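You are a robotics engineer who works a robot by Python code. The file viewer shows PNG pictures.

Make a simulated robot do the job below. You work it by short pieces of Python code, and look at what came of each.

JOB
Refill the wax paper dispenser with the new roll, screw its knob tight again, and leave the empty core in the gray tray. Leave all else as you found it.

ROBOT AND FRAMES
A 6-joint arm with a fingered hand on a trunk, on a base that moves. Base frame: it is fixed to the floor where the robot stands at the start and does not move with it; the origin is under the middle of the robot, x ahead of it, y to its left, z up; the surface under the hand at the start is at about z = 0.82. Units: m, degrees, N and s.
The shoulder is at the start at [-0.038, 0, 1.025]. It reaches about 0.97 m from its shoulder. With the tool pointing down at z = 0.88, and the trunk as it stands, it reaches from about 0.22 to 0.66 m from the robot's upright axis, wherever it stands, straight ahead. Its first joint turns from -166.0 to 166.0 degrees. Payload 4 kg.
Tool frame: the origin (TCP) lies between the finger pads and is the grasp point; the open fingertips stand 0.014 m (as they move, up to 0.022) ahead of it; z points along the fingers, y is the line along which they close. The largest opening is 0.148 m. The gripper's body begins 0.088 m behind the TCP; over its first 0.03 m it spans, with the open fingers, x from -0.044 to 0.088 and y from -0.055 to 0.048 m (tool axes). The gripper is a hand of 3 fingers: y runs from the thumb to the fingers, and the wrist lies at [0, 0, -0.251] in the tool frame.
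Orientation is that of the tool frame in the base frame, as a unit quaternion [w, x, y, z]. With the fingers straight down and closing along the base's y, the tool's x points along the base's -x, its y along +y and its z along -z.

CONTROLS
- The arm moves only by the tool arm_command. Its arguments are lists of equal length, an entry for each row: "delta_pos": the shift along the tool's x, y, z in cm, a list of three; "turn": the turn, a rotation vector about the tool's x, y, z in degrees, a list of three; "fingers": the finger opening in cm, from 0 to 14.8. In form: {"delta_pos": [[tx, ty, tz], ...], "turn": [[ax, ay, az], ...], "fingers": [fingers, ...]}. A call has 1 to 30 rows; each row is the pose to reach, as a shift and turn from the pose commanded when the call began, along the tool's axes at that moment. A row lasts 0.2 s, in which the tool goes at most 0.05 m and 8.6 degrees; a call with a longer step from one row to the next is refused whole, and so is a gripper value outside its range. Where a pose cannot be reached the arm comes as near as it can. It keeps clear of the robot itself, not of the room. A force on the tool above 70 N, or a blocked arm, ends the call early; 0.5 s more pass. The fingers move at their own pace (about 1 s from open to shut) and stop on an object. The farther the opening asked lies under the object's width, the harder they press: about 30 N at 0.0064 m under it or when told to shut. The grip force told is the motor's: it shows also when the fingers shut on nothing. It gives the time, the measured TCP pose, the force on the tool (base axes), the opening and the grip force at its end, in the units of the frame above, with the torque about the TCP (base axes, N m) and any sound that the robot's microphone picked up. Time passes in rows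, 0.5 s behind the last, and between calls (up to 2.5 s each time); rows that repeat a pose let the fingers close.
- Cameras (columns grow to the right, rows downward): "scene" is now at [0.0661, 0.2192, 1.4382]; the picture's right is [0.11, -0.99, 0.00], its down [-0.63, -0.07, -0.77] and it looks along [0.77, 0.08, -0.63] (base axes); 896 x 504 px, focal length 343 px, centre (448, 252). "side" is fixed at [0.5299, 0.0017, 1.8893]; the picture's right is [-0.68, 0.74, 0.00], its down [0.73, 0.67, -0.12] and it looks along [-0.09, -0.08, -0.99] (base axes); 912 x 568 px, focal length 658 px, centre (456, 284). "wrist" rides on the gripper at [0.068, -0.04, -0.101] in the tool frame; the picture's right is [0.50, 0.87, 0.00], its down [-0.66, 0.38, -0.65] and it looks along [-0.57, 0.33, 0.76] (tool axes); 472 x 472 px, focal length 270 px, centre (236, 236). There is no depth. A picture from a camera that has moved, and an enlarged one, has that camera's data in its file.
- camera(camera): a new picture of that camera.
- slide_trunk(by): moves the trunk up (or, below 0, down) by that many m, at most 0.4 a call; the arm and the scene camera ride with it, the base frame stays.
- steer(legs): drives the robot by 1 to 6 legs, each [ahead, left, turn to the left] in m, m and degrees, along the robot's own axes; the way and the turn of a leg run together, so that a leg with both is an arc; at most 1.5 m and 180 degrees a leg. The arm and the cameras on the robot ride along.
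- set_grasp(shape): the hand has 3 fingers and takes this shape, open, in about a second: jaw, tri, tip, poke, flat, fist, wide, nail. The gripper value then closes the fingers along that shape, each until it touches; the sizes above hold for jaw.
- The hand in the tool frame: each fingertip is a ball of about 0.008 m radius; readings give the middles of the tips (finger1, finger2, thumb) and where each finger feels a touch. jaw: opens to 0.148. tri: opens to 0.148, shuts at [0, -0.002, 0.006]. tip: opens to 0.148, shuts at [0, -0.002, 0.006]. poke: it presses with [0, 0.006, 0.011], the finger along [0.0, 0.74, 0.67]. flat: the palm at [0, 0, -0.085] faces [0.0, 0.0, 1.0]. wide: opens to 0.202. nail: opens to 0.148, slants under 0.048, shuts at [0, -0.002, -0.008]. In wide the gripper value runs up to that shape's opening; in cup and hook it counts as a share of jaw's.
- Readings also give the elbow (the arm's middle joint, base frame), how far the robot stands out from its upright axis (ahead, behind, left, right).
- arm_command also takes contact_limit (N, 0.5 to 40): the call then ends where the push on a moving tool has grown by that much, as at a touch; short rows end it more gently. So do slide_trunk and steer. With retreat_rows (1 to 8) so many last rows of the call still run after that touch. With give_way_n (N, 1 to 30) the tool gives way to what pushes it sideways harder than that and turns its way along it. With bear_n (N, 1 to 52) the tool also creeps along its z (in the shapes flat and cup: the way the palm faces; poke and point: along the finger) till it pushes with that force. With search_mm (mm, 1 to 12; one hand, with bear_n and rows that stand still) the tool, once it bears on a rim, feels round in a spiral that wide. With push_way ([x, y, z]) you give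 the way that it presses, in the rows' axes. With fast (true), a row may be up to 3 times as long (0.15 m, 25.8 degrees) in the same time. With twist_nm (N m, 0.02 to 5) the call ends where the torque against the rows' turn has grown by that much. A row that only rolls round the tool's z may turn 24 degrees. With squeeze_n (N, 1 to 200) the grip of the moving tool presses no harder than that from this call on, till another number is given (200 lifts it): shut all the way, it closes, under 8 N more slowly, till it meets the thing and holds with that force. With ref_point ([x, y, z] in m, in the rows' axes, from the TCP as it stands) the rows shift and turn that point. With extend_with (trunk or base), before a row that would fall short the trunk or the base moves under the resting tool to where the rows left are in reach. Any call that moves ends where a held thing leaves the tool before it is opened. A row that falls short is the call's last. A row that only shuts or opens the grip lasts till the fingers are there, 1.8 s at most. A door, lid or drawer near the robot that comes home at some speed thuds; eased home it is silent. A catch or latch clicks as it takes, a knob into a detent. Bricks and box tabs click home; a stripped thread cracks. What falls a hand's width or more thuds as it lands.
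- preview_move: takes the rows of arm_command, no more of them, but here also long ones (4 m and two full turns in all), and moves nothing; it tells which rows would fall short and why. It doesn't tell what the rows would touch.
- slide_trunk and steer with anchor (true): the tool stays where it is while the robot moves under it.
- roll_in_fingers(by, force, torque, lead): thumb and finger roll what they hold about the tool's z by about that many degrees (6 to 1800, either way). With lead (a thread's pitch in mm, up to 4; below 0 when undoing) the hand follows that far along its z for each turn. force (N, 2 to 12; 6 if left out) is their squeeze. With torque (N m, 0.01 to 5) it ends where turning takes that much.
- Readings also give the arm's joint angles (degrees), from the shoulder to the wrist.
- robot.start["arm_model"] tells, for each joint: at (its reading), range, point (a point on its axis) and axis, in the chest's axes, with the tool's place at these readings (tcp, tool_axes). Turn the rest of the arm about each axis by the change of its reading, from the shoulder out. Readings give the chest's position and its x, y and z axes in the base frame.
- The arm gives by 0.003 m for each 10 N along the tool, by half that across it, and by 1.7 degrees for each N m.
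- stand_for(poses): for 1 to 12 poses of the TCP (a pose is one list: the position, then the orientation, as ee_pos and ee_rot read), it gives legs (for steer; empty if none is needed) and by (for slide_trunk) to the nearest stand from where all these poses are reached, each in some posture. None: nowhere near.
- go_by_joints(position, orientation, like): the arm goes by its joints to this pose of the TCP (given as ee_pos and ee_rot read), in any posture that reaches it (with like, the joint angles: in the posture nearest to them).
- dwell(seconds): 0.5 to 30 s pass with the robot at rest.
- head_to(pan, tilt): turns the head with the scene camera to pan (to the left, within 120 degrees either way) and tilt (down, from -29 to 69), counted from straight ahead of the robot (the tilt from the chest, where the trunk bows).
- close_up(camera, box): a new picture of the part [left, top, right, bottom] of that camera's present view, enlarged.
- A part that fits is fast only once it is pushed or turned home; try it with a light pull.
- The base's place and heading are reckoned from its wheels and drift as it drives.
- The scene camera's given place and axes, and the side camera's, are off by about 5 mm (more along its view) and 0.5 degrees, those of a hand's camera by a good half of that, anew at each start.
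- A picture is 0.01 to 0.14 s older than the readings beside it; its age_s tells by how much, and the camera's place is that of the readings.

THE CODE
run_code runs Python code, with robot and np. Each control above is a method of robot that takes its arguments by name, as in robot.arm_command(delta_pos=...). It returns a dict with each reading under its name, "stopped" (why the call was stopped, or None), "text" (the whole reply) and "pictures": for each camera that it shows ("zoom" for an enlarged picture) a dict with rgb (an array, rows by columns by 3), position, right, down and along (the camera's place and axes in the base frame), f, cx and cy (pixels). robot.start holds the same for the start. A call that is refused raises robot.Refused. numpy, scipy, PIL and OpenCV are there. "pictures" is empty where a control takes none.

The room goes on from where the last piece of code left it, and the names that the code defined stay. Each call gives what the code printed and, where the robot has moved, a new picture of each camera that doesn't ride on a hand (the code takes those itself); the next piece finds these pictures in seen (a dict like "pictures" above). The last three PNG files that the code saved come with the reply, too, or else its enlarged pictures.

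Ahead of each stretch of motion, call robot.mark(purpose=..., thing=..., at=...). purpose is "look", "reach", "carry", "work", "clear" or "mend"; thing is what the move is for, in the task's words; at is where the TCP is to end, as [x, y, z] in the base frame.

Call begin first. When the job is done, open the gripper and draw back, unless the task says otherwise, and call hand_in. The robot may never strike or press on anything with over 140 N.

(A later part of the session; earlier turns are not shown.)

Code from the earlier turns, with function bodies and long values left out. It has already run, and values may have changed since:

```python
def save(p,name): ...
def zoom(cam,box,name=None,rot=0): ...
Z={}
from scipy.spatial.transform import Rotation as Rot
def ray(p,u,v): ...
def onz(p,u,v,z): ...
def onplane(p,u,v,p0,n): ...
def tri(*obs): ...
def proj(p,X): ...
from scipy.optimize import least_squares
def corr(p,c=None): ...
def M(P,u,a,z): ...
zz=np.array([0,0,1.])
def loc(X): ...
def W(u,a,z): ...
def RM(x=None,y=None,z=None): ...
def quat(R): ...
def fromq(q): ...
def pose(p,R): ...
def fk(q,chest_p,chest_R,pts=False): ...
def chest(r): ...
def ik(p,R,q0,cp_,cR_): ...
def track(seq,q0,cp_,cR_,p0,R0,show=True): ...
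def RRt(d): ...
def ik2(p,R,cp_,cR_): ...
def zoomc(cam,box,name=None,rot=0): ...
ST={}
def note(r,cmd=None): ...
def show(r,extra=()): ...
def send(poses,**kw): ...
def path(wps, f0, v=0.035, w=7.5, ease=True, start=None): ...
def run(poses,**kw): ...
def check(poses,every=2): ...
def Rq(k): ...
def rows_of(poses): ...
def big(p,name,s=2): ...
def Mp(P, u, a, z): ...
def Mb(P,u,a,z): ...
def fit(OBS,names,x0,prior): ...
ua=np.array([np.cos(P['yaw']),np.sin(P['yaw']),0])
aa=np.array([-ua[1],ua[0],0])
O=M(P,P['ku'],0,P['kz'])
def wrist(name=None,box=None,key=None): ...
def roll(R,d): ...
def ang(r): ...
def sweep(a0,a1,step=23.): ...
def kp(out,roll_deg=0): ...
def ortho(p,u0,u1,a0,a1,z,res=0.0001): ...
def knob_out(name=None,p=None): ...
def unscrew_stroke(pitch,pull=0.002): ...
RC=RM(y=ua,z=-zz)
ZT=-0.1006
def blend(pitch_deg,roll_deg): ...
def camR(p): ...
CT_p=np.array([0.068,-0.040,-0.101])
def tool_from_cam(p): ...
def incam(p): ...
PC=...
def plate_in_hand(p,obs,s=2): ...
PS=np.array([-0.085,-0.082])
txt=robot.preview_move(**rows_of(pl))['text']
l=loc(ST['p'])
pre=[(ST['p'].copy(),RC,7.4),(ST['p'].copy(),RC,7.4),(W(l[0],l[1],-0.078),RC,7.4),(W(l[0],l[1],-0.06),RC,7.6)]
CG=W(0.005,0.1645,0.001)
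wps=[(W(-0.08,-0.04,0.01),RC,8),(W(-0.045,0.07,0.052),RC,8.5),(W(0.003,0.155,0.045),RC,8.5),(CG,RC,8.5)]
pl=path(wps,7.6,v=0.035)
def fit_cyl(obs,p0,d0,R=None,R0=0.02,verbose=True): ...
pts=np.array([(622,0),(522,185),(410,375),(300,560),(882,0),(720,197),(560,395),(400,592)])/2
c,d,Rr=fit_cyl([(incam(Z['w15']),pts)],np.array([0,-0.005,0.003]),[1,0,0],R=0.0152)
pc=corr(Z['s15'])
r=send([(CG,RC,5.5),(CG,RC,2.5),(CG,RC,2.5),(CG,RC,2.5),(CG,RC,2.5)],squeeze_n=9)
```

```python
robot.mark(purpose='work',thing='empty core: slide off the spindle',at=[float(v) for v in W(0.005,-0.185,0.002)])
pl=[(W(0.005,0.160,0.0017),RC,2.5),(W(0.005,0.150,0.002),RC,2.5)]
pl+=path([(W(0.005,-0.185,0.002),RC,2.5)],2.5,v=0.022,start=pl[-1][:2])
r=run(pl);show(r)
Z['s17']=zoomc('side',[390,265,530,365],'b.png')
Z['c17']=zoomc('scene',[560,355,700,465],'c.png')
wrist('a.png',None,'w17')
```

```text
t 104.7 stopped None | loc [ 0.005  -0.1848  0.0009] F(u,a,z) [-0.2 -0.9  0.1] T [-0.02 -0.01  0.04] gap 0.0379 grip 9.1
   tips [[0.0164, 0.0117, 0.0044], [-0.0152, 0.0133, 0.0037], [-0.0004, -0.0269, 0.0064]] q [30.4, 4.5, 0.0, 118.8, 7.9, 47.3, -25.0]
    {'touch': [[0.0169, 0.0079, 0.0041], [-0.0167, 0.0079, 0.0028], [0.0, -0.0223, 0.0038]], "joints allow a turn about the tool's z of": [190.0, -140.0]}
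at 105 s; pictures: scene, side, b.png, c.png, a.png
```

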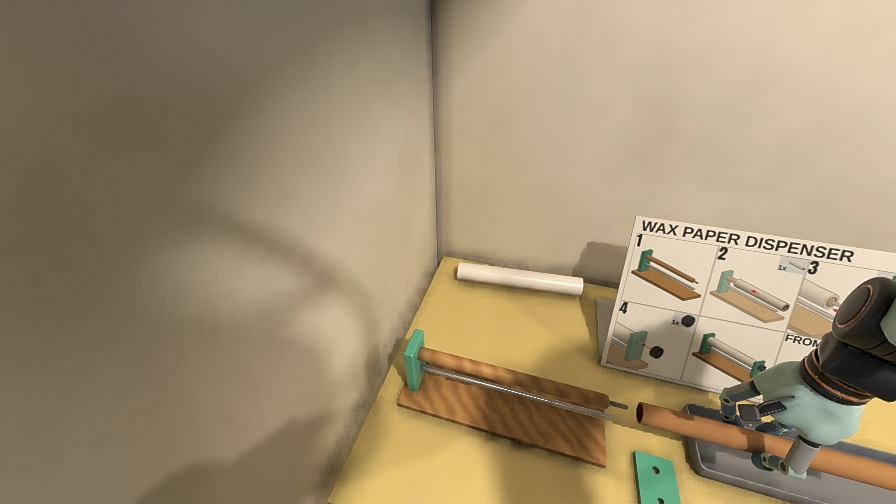

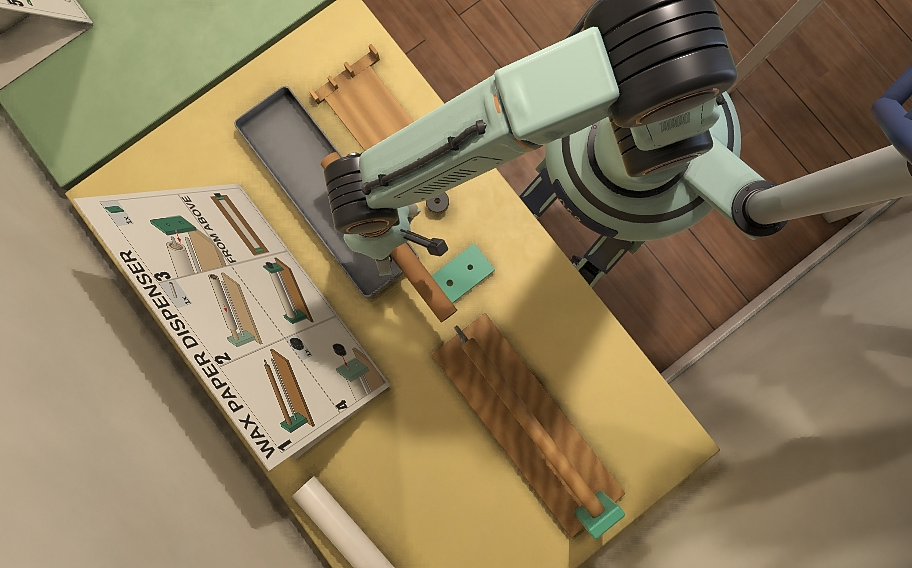

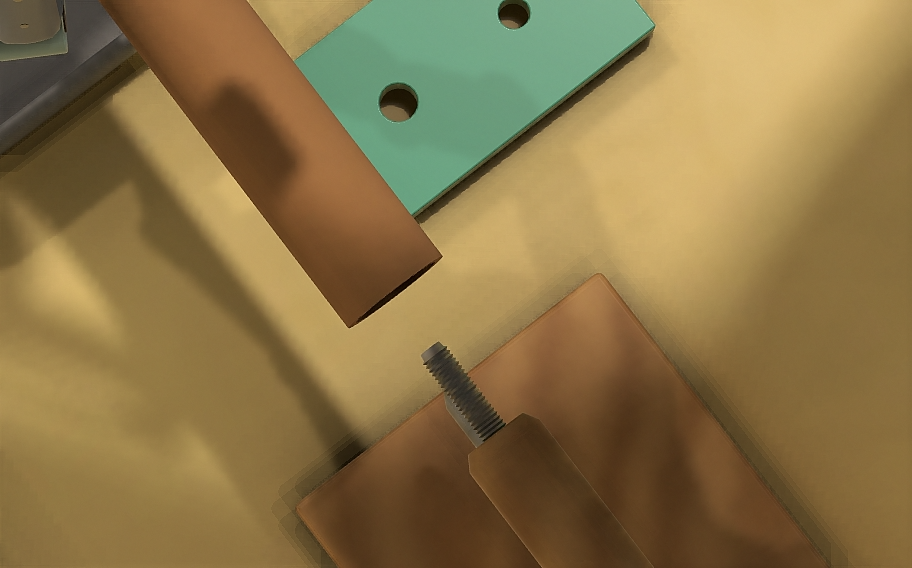

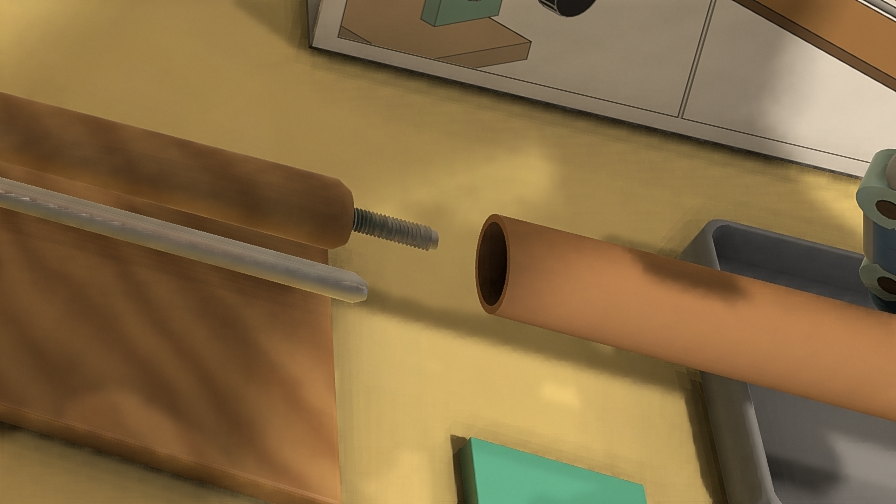

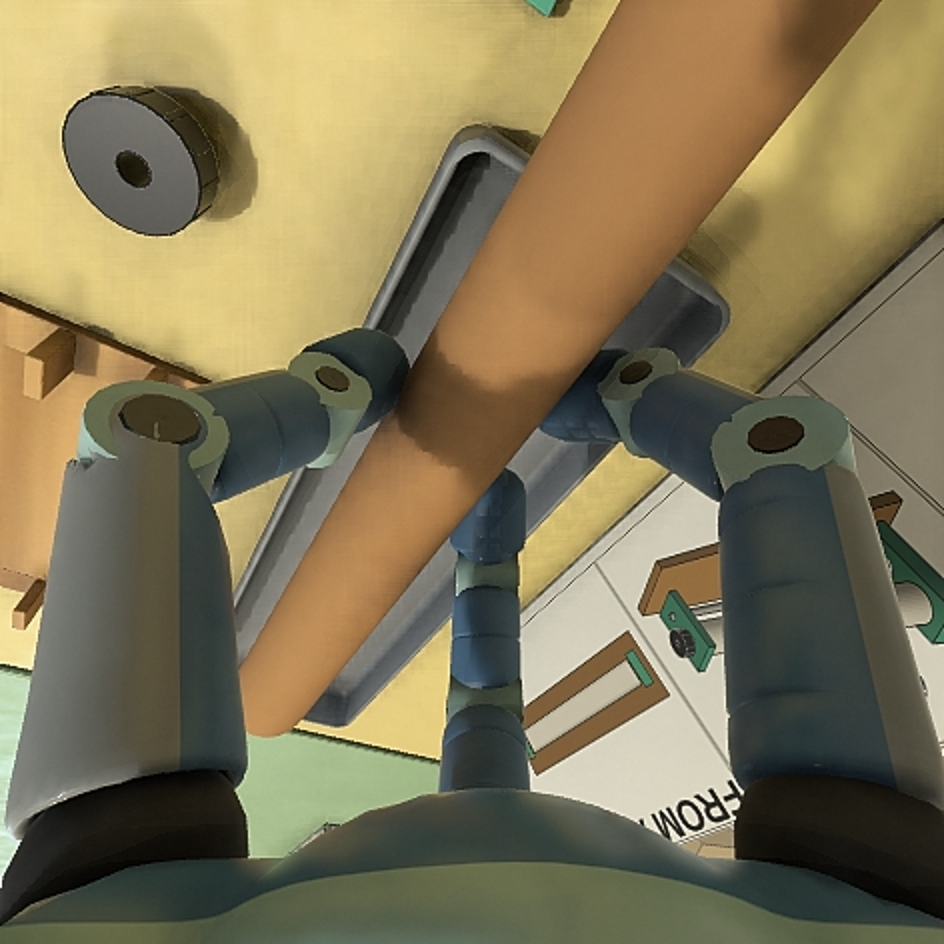

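```python
st=corr(Z['s_tray'])
tc=np.array([loc(onz(st,u,v,0.85)) for u,v in [(682,457),(554,551),(227,117),(353,27)]]);print(tc,tc.mean(0))
tm=tc.mean(0);TP=np.array([tm[0]+0.0065,tm[1]])
robot.mark(purpose='carry',thing='empty core',at=[float(v) for v in W(*TP,-0.078)])
pl=path([(W(TP[0]-0.006,TP[1]+0.025,-0.012),RC,2.5),(W(*TP,-0.042),RC,2.5),(W(*TP,-0.066),RC,2.5)],2.5,v=0.025);check(pl,3)
r=run(pl);show(r)
if not r['stopped']:
    pl=[(W(*TP,z),RC,2.5) for z in (-0.070,-0.073,-0.075,-0.077,-0.0785,-0.080,-0.0815,-0.083,-0.0845)]
    r=send(pl,contact_limit=2.0);show(r)
wrist('a.png',None,'w18')
```

```text
[[-0.0206 -0.1391 -0.0706]
 [ 0.0819 -0.1406 -0.0706]
 [ 0.0811 -0.5063 -0.0706]
 [-0.0221 -0.506  -0.0706]] [ 0.0301 -0.323  -0.0706]
0 [ 0.008 -0.198  0.002] wrist [ 0.008 -0.198  0.253] [ 32.   6. 117.   8.  48. -26.] 0.0 2.5
3 [ 0.024 -0.268 -0.005] wrist [ 0.024 -0.268  0.246] [ 40.  12. 109.   9.  50. -34.] 0.0 2.5
6 [ 0.037 -0.323 -0.042] wrist [ 0.037 -0.323  0.209] [ 44.  21. 103.  10.  48. -40.] 0.0 2.5
8 [ 0.037 -0.323 -0.066] wrist [ 0.037 -0.323  0.185] [ 44.  23. 104.  11.  45. -40.] 0.0 2.5
t 106.9 stopped None | loc [ 0.0403 -0.3214 -0.0674] F(u,a,z) [ 0.2 -0.4  0.3] T [ 0.01  0.01 -0.01] gap 0.0379 grip 8.9
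   tips [[0.0167, 0.0116, 0.0031], [-0.0159, 0.0121, 0.0035], [-0.0002, -0.0278, 0.0068]] q [43.6, 23.4, 0.0, 104.5, 11.1, 44.5, -40.7]
    {'touch': [[0.0172, 0.0086, 0.0033], [-0.0163, 0.0084, 0.0026], [-0.0002, -0.0223, 0.0037]], "joints allow a turn about the tool's z of": [210.0, -130.0]}
t 109.2 stopped stopped in row 9: the force on the tool changed by as much as was asked; the commanded pose now lies on the row's line, as far along as the tool got | loc [ 0.0376 -0.3211 -0.08  ] F(u,a,z) [ 0.3 -0.4  0.8] T [ 0.02 -0.01  0.  ] gap 0.038 grip 9.2
   tips [[0.0167, 0.0116, 0.0031], [-0.0159, 0.0121, 0.0035], [0.0003, -0.0273, 0.0062]] q [43.5, 24.5, 0.0, 105.2, 11.5, 42.7, -41.2]
    {'touch': [[0.0162, 0.0079, 0.0034], [-0.0161, 0.0079, 0.0029], [-0.0004, -0.0224, 0.0041]], "joints allow a turn about the tool's z of": [210.0, -130.0], 'stopped in row 9': "the force on the tool changed by as much as was asked; the commanded pose now lies on the row's line, as far along as the tool got"}
at 109 s; pictures: scene, side, a.png
```

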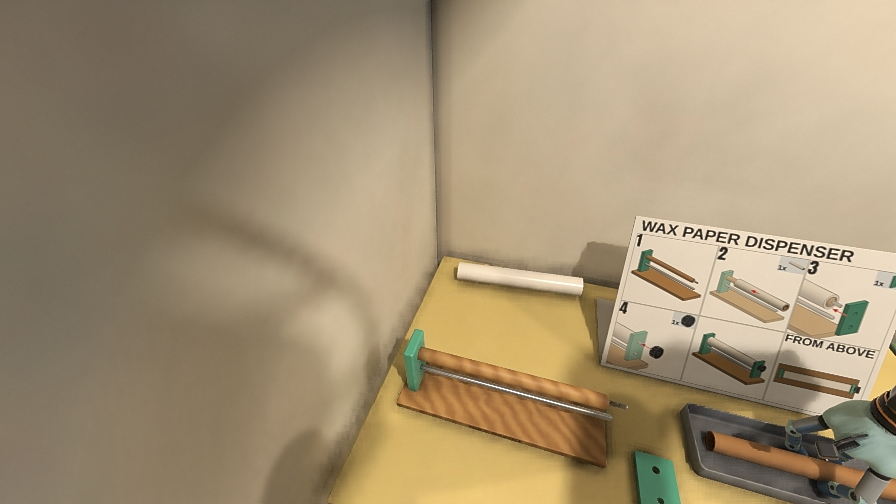

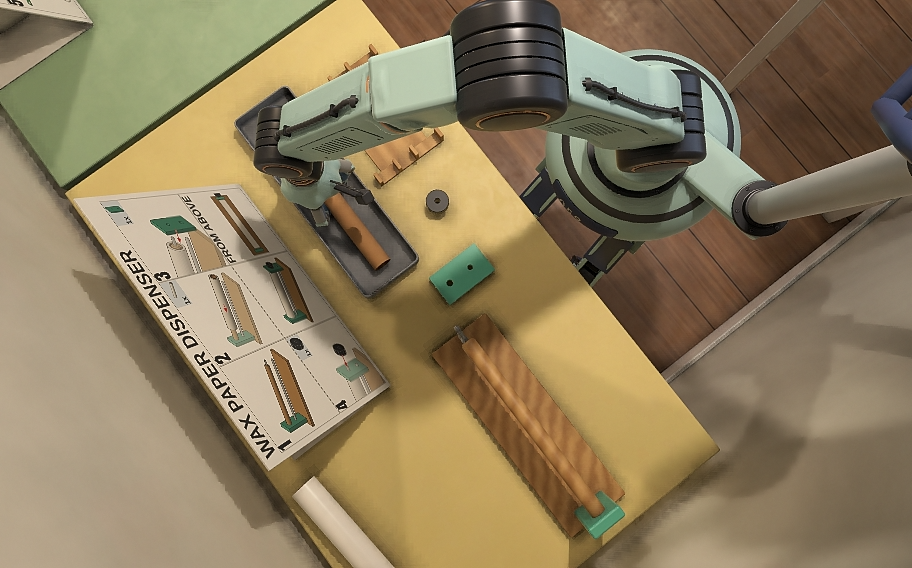

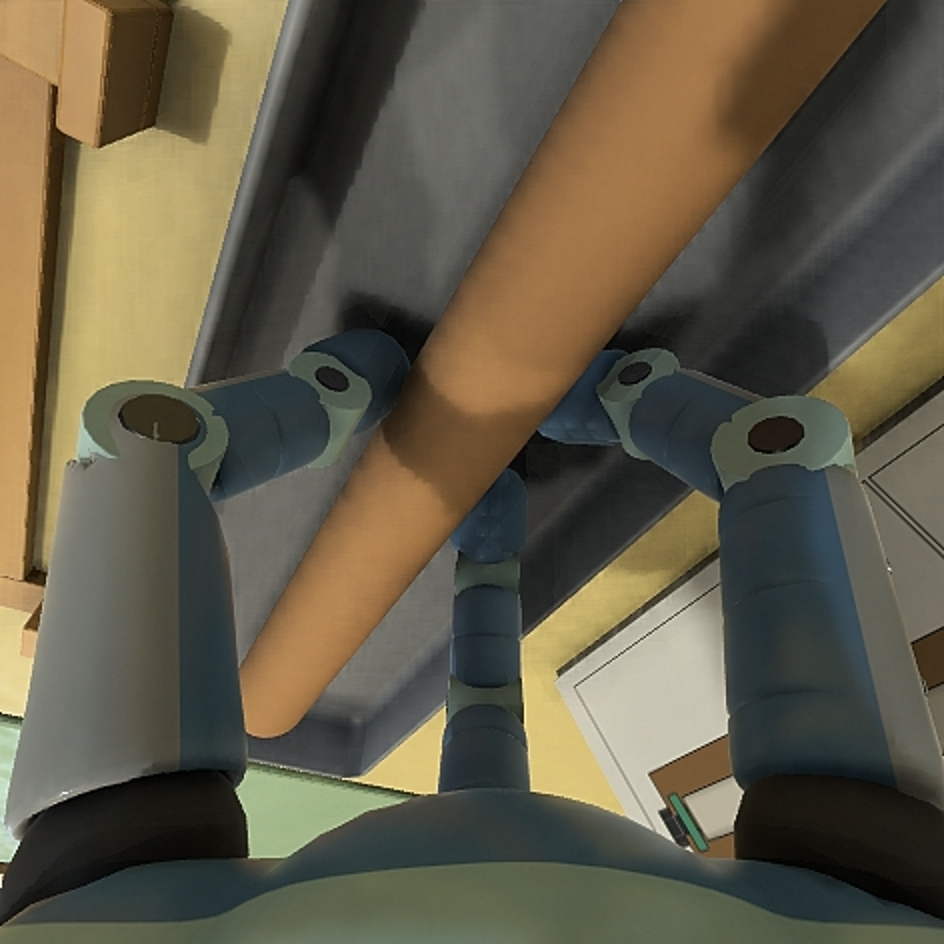

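```python
Z['c18']=zoomc('scene',[425,235,605,320],'a.png')
Z['s18']=zoomc('side',[250,450,420,568],'b.png')
Z['c18b']=zoomc('scene',[390,330,640,430],'c.png')
```

```text
at 109 s; pictures: a.png, b.png, c.png
```

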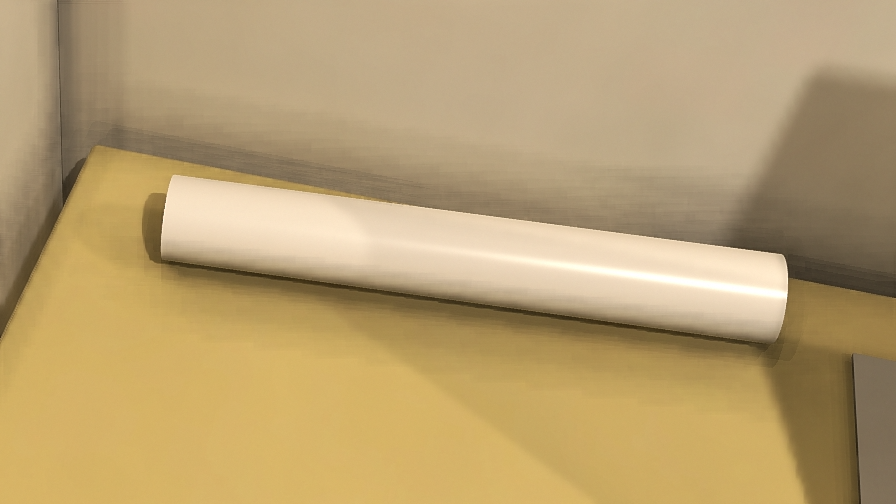

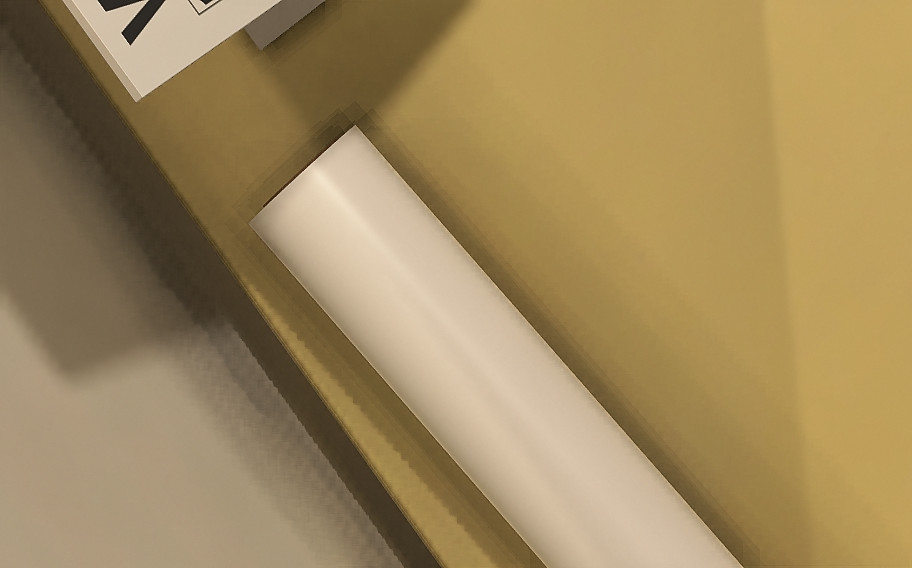

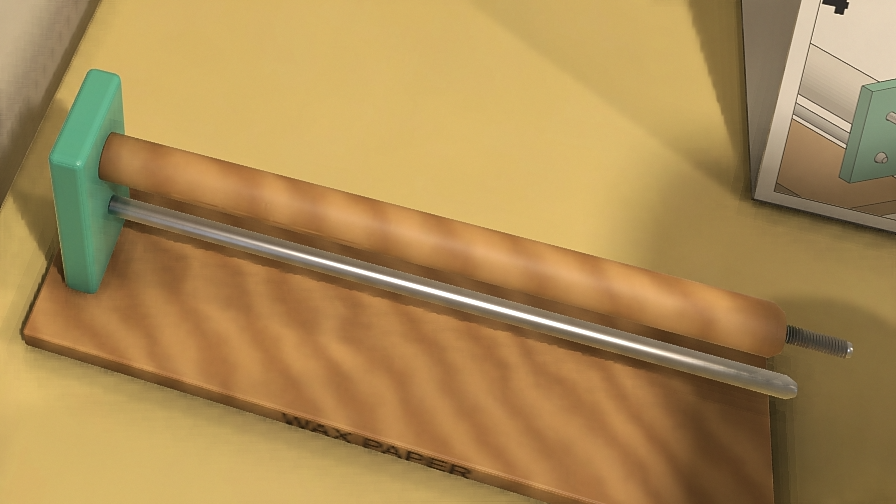

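```python
c18,s18=corr(Z['c18']),corr(Z['s18'])
obs=[(c18,[(180,175),(500,218),(778,253.5),(166,260),(480,304),(764,343)]),(s18,[(250,222),(546,567),(356,125),(743,567)])]
c,d,Rr=fit_cyl(obs,W(0.32,0.18,-0.078),aa);print(loc(c),[d@ua,d@aa,d[2]],Rr)
zr=O[2]+ZT+Rr
print('side ends',loc(onz(s18,303,173.5,zr)),loc(onz(s18,644.5,567,zr)))
print('scene ends',loc(onz(c18,170,217.5,zr)),loc(onz(c18,773,298,zr)))
w1r=corr(Z['w1_roll'])
print('wrist ends',loc(onz(w1r,44,139,zr)))
print('table back',loc(onz(c18,97,145,O[2]+ZT)),loc(onz(c18,895,296,O[2]+ZT)),loc(onz(s18,440,567,O[2]+ZT)),loc(onz(s18,140,140,O[2]+ZT)))
# wall corner: vertical line seen from scene (two stands) and wrist
def hline(p,u,v):
    o,d=ray(p,u,v);return loc(o)[:2],np.array([d@ua,d@aa])
L=[hline(c18,60,60),hline(w1r,419,400),hline(corr(Z['c_roll']),20,80)]
A=np.zeros((2,2));b=np.zeros(2)
for o,d_ in L:
    d_=d_/np.linalg.norm(d_);Mx=np.eye(2)-np.outer(d_,d_);A+=Mx;b+=Mx@o
print('wall corner',np.linalg.solve(A,b))
for o,d_ in L: print([np.round(o+d_*(uu-o[0])/d_[0],3) for uu in (0.385,0.40,0.42)])
print('card top',loc(tri((corr(seen['scene']|{'cam':'scene'}),636,216),(s18,137,101))[0]))
cs=corr(Z['c18b'])
c,d,Rs=fit_cyl([(cs,[(130,137),(450,221),(765,300),(110,180),(430,266),(755,353)]),(corr(Z['s17']),[(470,473),(540,567),(541,420),(654,567)]),(corr(Z['s_post']),[])],W(0,0.16,0),aa,R0=0.011);print('spindle',loc(c),[d@ua,d@aa,d[2]],Rs)
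```

```text
rms mm 0.23
[ 0.3219  0.18   -0.0759] [np.float64(-0.08600270383529218), np.float64(0.9962622506753364), np.float64(-0.00806615226314359)] 0.02194506235174357
side ends [ 0.3359  0.0327 -0.0787] [ 0.3214  0.1973 -0.0787]
scene ends [ 0.3102  0.3325 -0.0787] [ 0.3394  0.0342 -0.0787]
wrist ends [ 0.3336  0.0327 -0.0787]
table back [ 0.3803  0.3936 -0.1006] [ 0.3835 -0.0306 -0.1006] [ 0.38    0.1604 -0.1006] [ 0.3785 -0.0086 -0.1006]
wall corner [0.4046 0.4225]
[array([0.385, 0.416]), array([0.4  , 0.421]), array([0.42 , 0.428])]
[array([0.385, 0.402]), array([0.4  , 0.418]), array([0.42 , 0.438])]
[array([0.385, 0.416]), array([0.4  , 0.421]), array([0.42 , 0.427])]
card top [ 0.2881 -0.0077  0.1661]
rms mm 0.41
spindle [ 0.001   0.16   -0.0016] [np.float64(0.005081613864262801), np.float64(0.9999311668085644), np.float64(-0.010575388664122618)] 0.011184696643446047
at 109 s; pictures: none, as the robot has not moved
```

```python
dr=-0.086*ua+0.9963*aa;dr/=np.linalg.norm(dr);nr=np.cross(dr,zz)
RCEN=W(0.3222,0.1826,-0.0781)
def RRoll(t): t=np.radians(t);return RM(x=dr,z=-zz*np.cos(t)+nr*np.sin(t))
RG=RRoll(11)
GP=RCEN-RG.apply([0,-0.009,0.004])
print(loc(GP),[loc(GP+RG.apply(t)) for t in ([0,-0.053,0.014],[0.046,0.0265+0.012,0.006],[0,0.055,-0.1],[0,0.05,-0.251])])
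ST['R']=RC;l=loc(ST['p'])
pre=[(ST['p'].copy(),RC,5.6),(ST['p'].copy(),RC,5.6),(W(l[0],l[1],-0.072),RC,5.6),(W(l[0],l[1],-0.052),RC,5.6)]
def sl(k): return RC*Rot.from_rotvec((RC.inv()*RG).as_rotvec()*k)
wps=[(W(0.04,-0.27,0.005),RC,6.2),(W(0.085,0.0,0.055),sl(0.3),8.2),(W(0.25,0.165,0.03),sl(0.9),9),(GP-RG.apply([0,0,0.05]),RG,9),(GP,RG,9)]
pl=path(wps,5.6,v=0.04,start=pre[-1][:2]);print(len(pl));check(pre+pl,2)
print(robot.preview_move(**rows_of((pre+pl)[-30:]))['text'])
```

```text
[ 0.3302  0.1833 -0.0725] [array([ 0.2811,  0.179 , -0.0963]), array([ 0.3651,  0.2325, -0.071 ]), array([0.365 , 0.1863, 0.0362]), array([0.3314, 0.1834, 0.1835])]
21
0 [ 0.038 -0.321 -0.08 ] wrist [ 0.038 -0.321  0.171] [ 43.  25. 105.  11.  43. -40.] 0.0 5.6
2 [ 0.038 -0.321 -0.072] wrist [ 0.038 -0.321  0.179] [ 43.  24. 105.  11.  44. -40.] 0.0 5.6
4 [ 0.038 -0.309 -0.035] wrist [ 0.038 -0.309  0.216] [ 43.  19. 104.  10.  49. -38.] 0.0 5.8
6 [ 0.041 -0.252  0.012] wrist [ 0.04  -0.252  0.263] [ 37.  12. 106.   8.  53. -31.] 0.0 6.4
8 [ 0.049 -0.18   0.033] wrist [ 0.044 -0.18   0.284] [ 28.   7. 109.   7.  54. -22.] 0.0 6.9
10 [ 0.06  -0.106  0.046] wrist [ 0.051 -0.106  0.297] [ 18.   4. 109.   4.  55. -10.] 0.0 7.4
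12 [ 0.076 -0.032  0.054] wrist [ 0.063 -0.033  0.305] [  7.   5. 106.   2.  55.   1.] 0.0 7.9
14 [0.104 0.038 0.054] wrist [0.084 0.037 0.304] [ -2.   9. 100.  -1.  56.  11.] 0.0 8.4
16 [0.152 0.096 0.049] wrist [0.123 0.094 0.298] [-7. 17. 89. -3. 57. 16.] 0.0 8.6
18 [0.21  0.144 0.039] wrist [0.173 0.141 0.287] [-10.  27.  73.  -5.  61.  19.] 0.0 8.8
20 [0.276 0.173 0.019] wrist [0.231 0.169 0.266] [-11.  40.  53.  -5.  67.  18.] 0.0 9.0
22 [ 0.325  0.183 -0.035] wrist [0.277 0.179 0.211] [-10.  56.  31.  -5.  72.  16.] 0.0 9.0
24 [ 0.33   0.183 -0.072] wrist [0.283 0.179 0.174] [-10.  59.  30.  -5.  69.  16.] 0.0 9.0
every row is in reach
fingertips at the last pose, as now bent (base frame): [[0.867, 0.115, 0.848], [0.864, 0.082, 0.848], [0.828, 0.101, 0.838]]
at 109 s; pictures: scene, side
```

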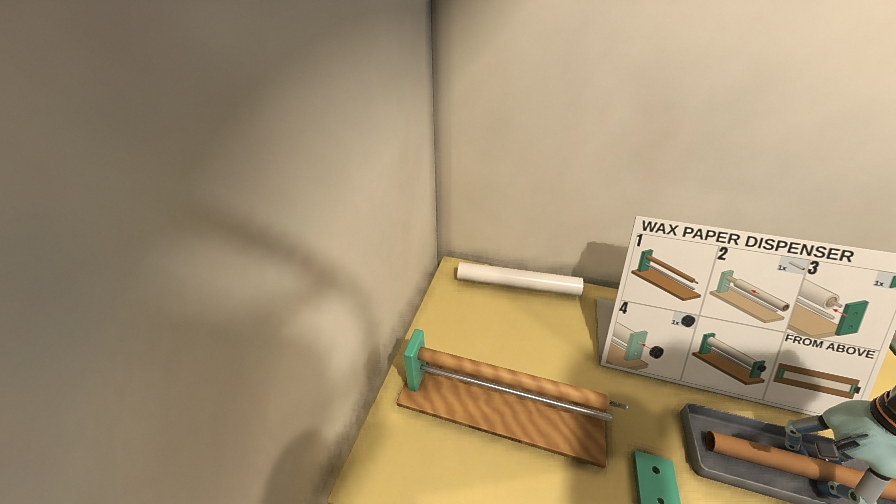

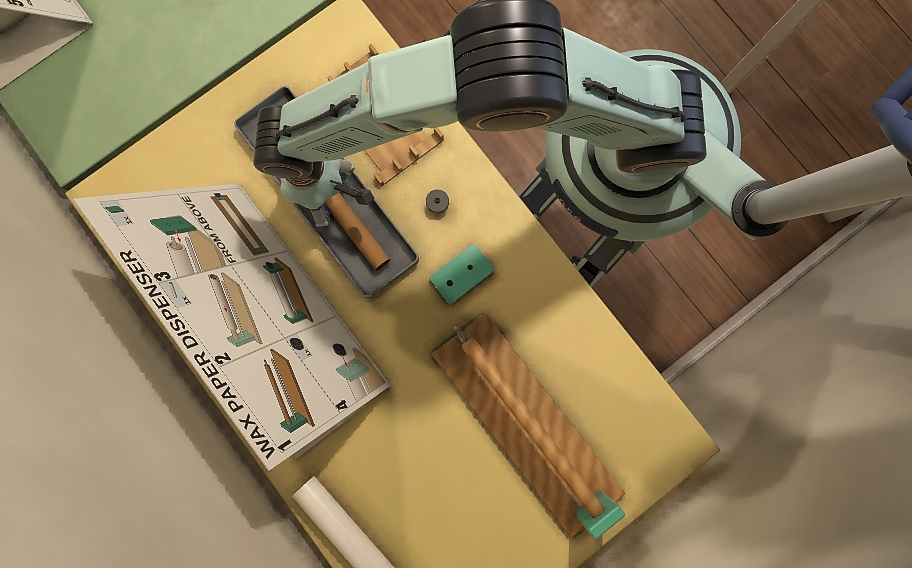

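```python
robot.mark(purpose='clear',thing='empty core',at=[float(v) for v in pre[-1][0]])
r=send(pre);show(r)
robot.mark(purpose='reach',thing='new roll',at=[float(v) for v in GP])
pl=path(wps[:-1],5.6,v=0.04,ease=False)
pl+=[(GP-RG.apply([0,0,h]),RG,9) for h in (0.03,0.016,0.007,0.002,0.0005)]
r=run(pl);show(r)
wrist('a.png',None,'w19')
Z['c19']=zoomc('scene',[425,215,605,320],'b.png')
```

```text
t 111.1 stopped None | loc [ 0.0388 -0.3186 -0.0538] F(u,a,z) [ 0.6  0.4 -0.1] T [-0.04 -0.01 -0.02] gap 0.0563 grip 0.0
   tips [[0.0314, 0.0175, 0.0057], [-0.0299, 0.0177, 0.0048], [-0.0006, -0.0365, 0.0058]] q [43.8, 21.8, 0.0, 104.4, 10.8, 46.2, -40.5]
    {"joints allow a turn about the tool's z of": [210.0, -130.0]}
t 116.1 stopped None | loc [ 0.3276  0.183  -0.0713] F(u,a,z) [-0.  -0.3  0.2] T [-0.02  0.01  0.02] gap 0.0885 grip 0.3
   tips [[0.0461, 0.026, 0.0066], [-0.0451, 0.026, 0.0057], [-0.0001, -0.0525, 0.0061]] q [-9.9, 57.6, 0.0, 33.5, -5.0, 67.4, 16.3]
    {"joints allow a turn about the tool's z of": [150.0, -180.0]}
at 116 s; pictures: scene, side, a.png, b.png
```

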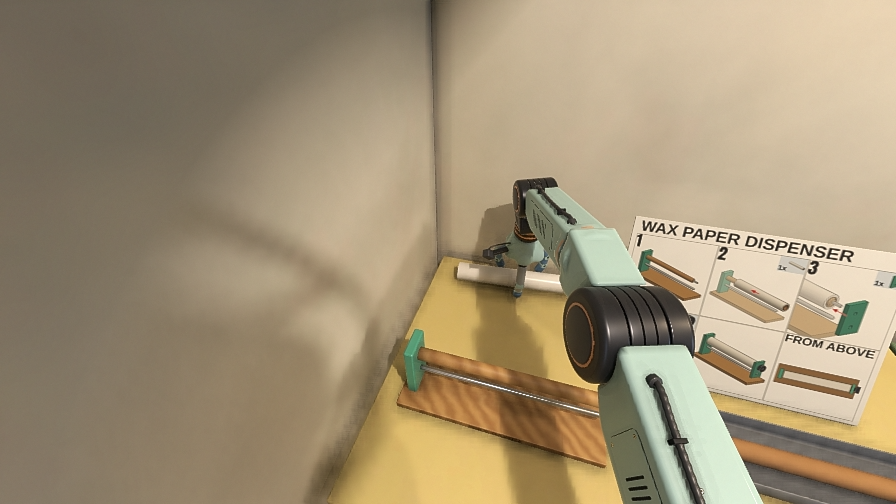

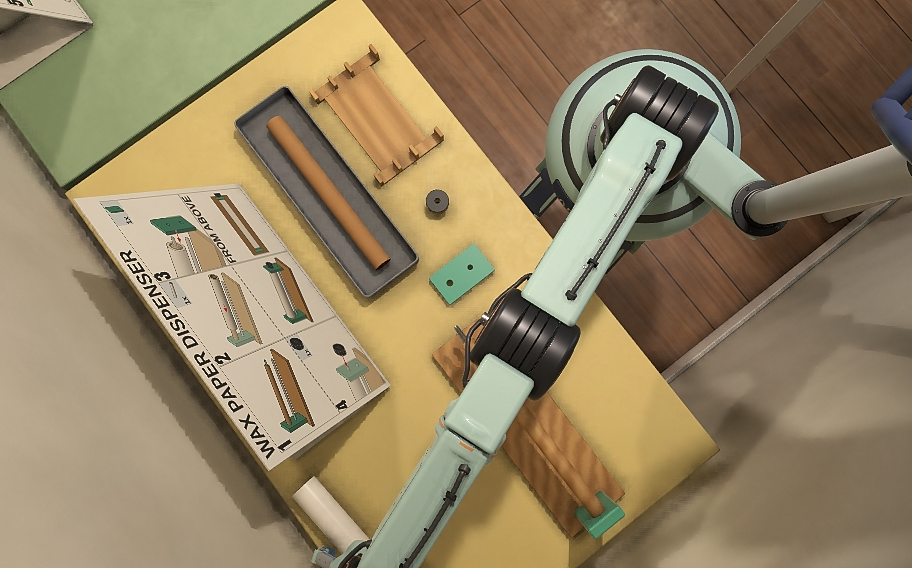

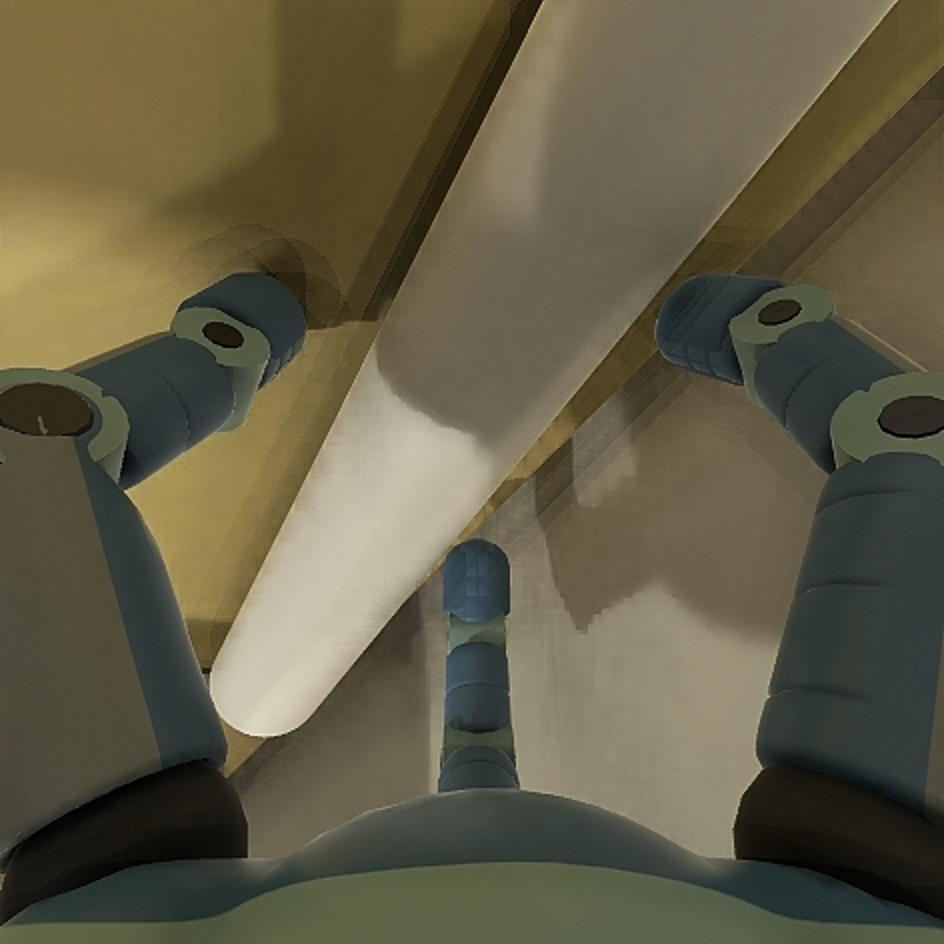

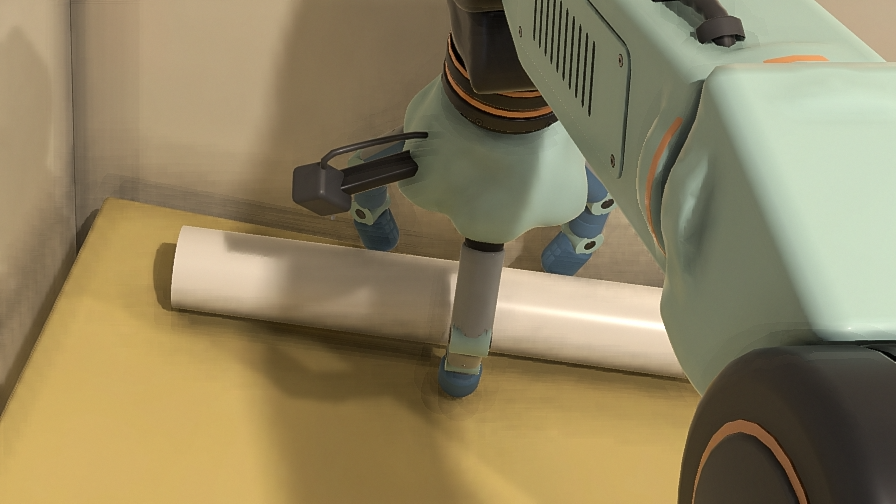

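```python
pts=np.array([(543,0),(455,180),(360,372),(270,550),(897,0),(740,190),(575,392),(390,620)])/2
c,d,Rr=fit_cyl([(incam(Z['w19']),pts)],np.array([0,-0.009,0.004]),[1,0,0],R=0.022);print(c,d)
# bring the axis to y=-0.009, z=0.0035 while closing
sh=np.array([0,c[1]+0.009+0.0008,c[2]-0.0035]);sh=np.clip(sh,-0.003,0.003);print(sh)
GP2=ST['p']+RG.apply(sh)
r=send([(GP2,RG,7.0),(GP2,RG,3.5),(GP2,RG,3.5),(GP2,RG,3.5),(GP2,RG,3.5)],squeeze_n=16);show(r)
wrist('a.png',None,'w20')
```

```text
rms mm 0.13
[ 0.     -0.0101  0.008 ] [1.     0.0002 0.002 ]
[ 0.     -0.0003  0.003 ]
t 118.8 stopped None | loc [ 0.3274  0.184  -0.073 ] F(u,a,z) [ 0.2 -0.4  0. ] T [ 0.   -0.02  0.01] gap 0.0489 grip 15.6
   tips [[0.0175, 0.0164, 0.0029], [-0.0176, 0.0168, 0.0033], [0.0006, -0.0355, 0.0061]] q [-9.9, 57.2, 0.0, 34.5, -5.0, 66.6, 16.4]
    {'mean force': [0.09, -0.08, -0.08], 'touch': [[0.0174, 0.0107, 0.0028], [-0.019, 0.0108, 0.0025], [-0.0003, -0.0313, 0.0042]], "joints allow a turn about the tool's z of": [150.0, -180.0]}
at 119 s; pictures: scene, side, a.png
```

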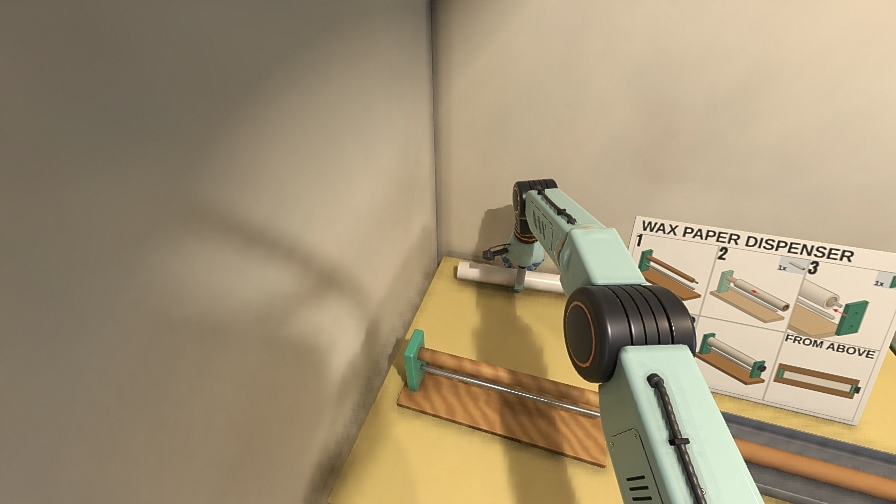

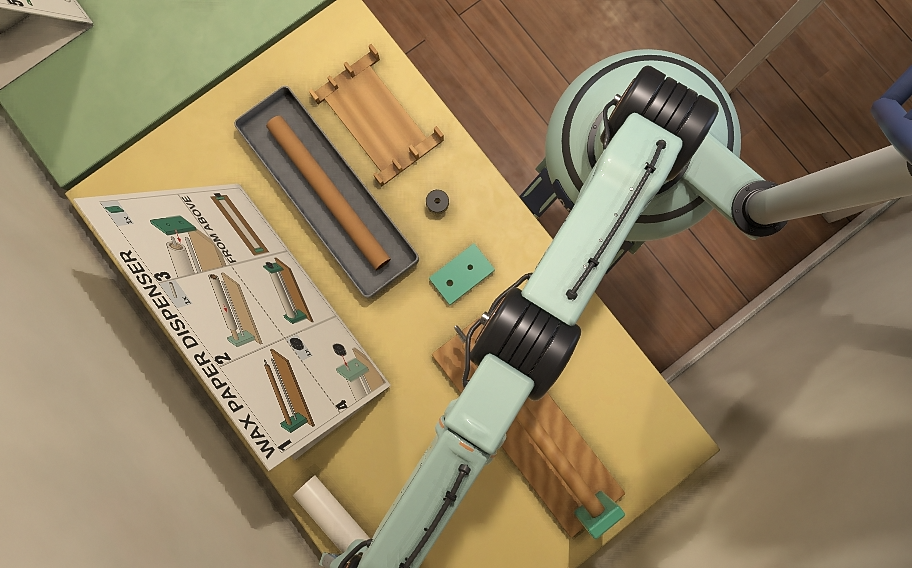

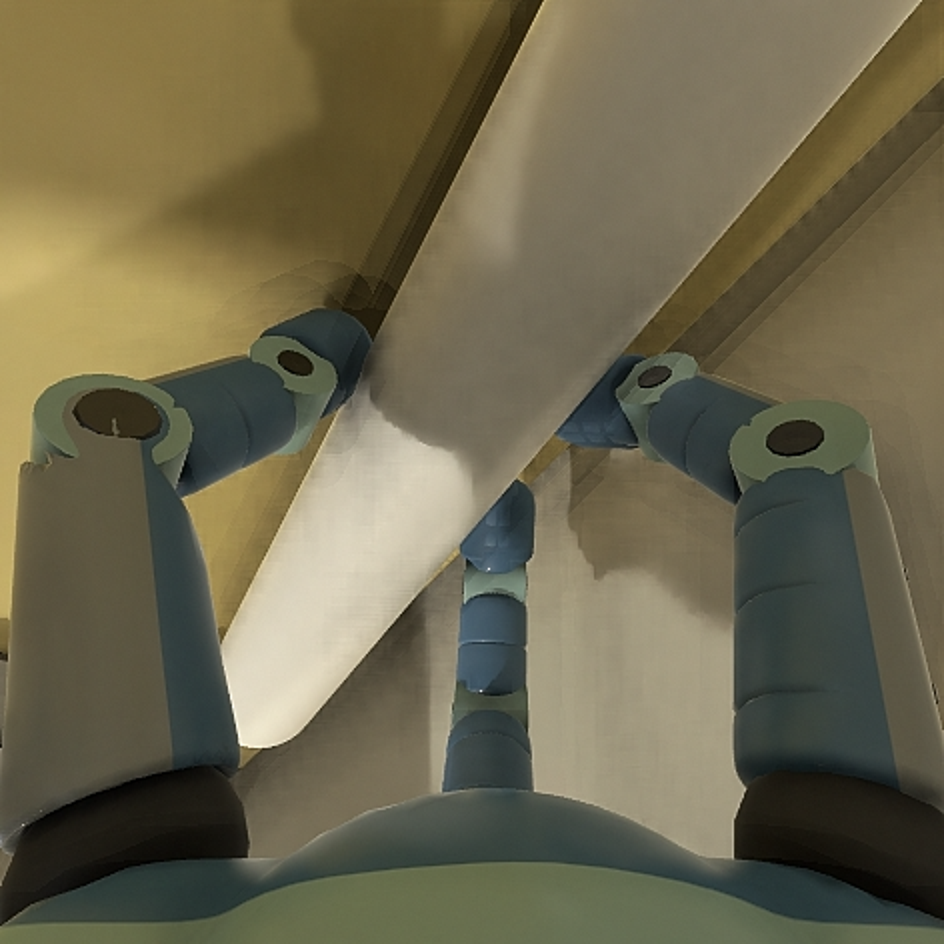

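```python
pts=np.array([(543,0),(455,180),(352,392),(268,560),(922,0),(760,192),(575,412),(390,638)])/2
c,d,Rr=fit_cyl([(incam(Z['w20']),pts)],np.array([0,-0.009,0.004]),[1,0,0],R=0.022);print(c,d)
RIN=np.array([0,-0.0105,0.005])
PRE=W(0.0105,-0.187,0.005)
robot.mark(purpose='carry',thing='new roll',at=[float(v) for v in PRE])
p0=ST['p'].copy()
pl=[(p0+zz*h-ua*b,RG,3.5) for h,b in ((0.003,0.0),(0.009,0.001),(0.018,0.004),(0.03,0.01))]
r=send(pl);show(r)
wrist('a.png',None,'w21')
wps=[(W(0.24,0.175,0.0),sl(0.8),3.5),(W(0.115,0.09,0.028),sl(0.3),3.5),(W(0.07,-0.12,0.028),RC,3.5),(W(0.035,-0.19,0.016),RC,3.5),(PRE,RC,3.5)]
pl=path(wps,3.5,v=0.028)
def seg(a,b,n=60): return np.linspace(a,b,n)
SP=seg(np.array([0,0.012,0]),np.array([0,0.32,0]));SD=seg(np.array([0,-0.017,0]),np.array([0,0.012,0]),10)
def clear_roll(p,R):
    S=np.array([loc(p+R.apply(RIN+[x,0,0])) for x in np.linspace(-0.15,0.15,40)])
    dsp=np.min(np.linalg.norm(S[:,None]-SP[None],axis=2))-0.033
    dsd=np.min(np.linalg.norm(S[:,None]-SD[None],axis=2))-0.026
    n=np.array([0.266,-0.154]);n/=np.linalg.norm(n)
    dc=np.maximum(-((S[:,[0,2]]-[0.134,-0.1])@n)-0.022,S[:,1]+0.008).min()
    return np.round([dsp,dsd,dc],3),round(S[:,1].max(),3)
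for p,R,f in pl: print(np.round(loc(p),3),clear_roll(p,R))
```

```text
rms mm 0.18
[ 0.     -0.0104  0.001 ] [ 1.     -0.0055  0.0035]
t 120.1 stopped None | loc [ 0.317   0.1864 -0.0435] F(u,a,z) [ 0.  -0.2 -2. ] T [-0.   -0.04  0.04] gap 0.0489 grip 15.6
   tips [[0.0175, 0.0164, 0.0029], [-0.0181, 0.0159, 0.0025], [0.0, -0.0375, 0.0061]] q [-10.5, 52.6, 0.0, 39.0, -5.3, 66.9, 17.1]
    {'touch': [[0.0179, 0.0107, 0.0031], [-0.0179, 0.0116, 0.0031], [-0.0001, -0.0305, 0.0042]], "joints allow a turn about the tool's z of": [150.0, -190.0]}
[ 0.308  0.183 -0.037] (array([0.257, 0.289, 0.041]), np.float64(0.332))
[ 0.286  0.181 -0.022] (array([0.233, 0.264, 0.039]), np.float64(0.33))
[ 0.263  0.179 -0.009] (array([0.21 , 0.239, 0.036]), np.float64(0.328))
[0.238 0.175 0.001] (array([0.185, 0.213, 0.032]), np.float64(0.324))
[0.214 0.167 0.008] (array([0.162, 0.187, 0.025]), np.float64(0.316))
[0.19  0.156 0.014] (array([0.139, 0.162, 0.014]), np.float64(0.306))
[0.168 0.143 0.019] (array([0.118, 0.138, 0.008]), np.float64(0.292))
[0.147 0.127 0.024] (array([0.099, 0.116, 0.029]), np.float64(0.276))
[0.128 0.108 0.027] (array([0.082, 0.096, 0.049]), np.float64(0.258))
[0.113 0.086 0.028] (array([0.069, 0.081, 0.063]), np.float64(0.236))
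[0.104 0.061 0.028] (array([0.061, 0.072, 0.071]), np.float64(0.211))
[0.098 0.035 0.028] (array([0.055, 0.065, 0.077]), np.float64(0.185))
[0.094 0.009 0.028] (array([0.052, 0.061, 0.081]), np.float64(0.158))
[ 0.09  -0.018  0.028] (array([0.048, 0.057, 0.085]), np.float64(0.132))
[ 0.086 -0.044  0.028] (array([0.045, 0.053, 0.089]), np.float64(0.106))
[ 0.082 -0.071  0.028] (array([0.041, 0.049, 0.093]), np.float64(0.079))
[ 0.076 -0.097  0.028] (array([0.036, 0.044, 0.098]), np.float64(0.053))
[ 0.069 -0.123  0.028] (array([0.03 , 0.037, 0.105]), np.float64(0.027))
[ 0.061 -0.148  0.026] (array([0.023, 0.029, 0.111]), np.float64(0.002))
[ 0.052 -0.173  0.023] (array([0.024, 0.02 , 0.117]), np.float64(-0.023))
[ 0.035 -0.19   0.016] (array([0.025, 0.009, 0.129]), np.float64(-0.04))
[ 0.018 -0.189  0.008] (array([ 0.018, -0.003,  0.14 ]), np.float64(-0.039))
[ 0.01  -0.187  0.005] (array([ 0.016, -0.006,  0.144]), np.float64(-0.037))
at 120 s; pictures: scene, side, a.png
```

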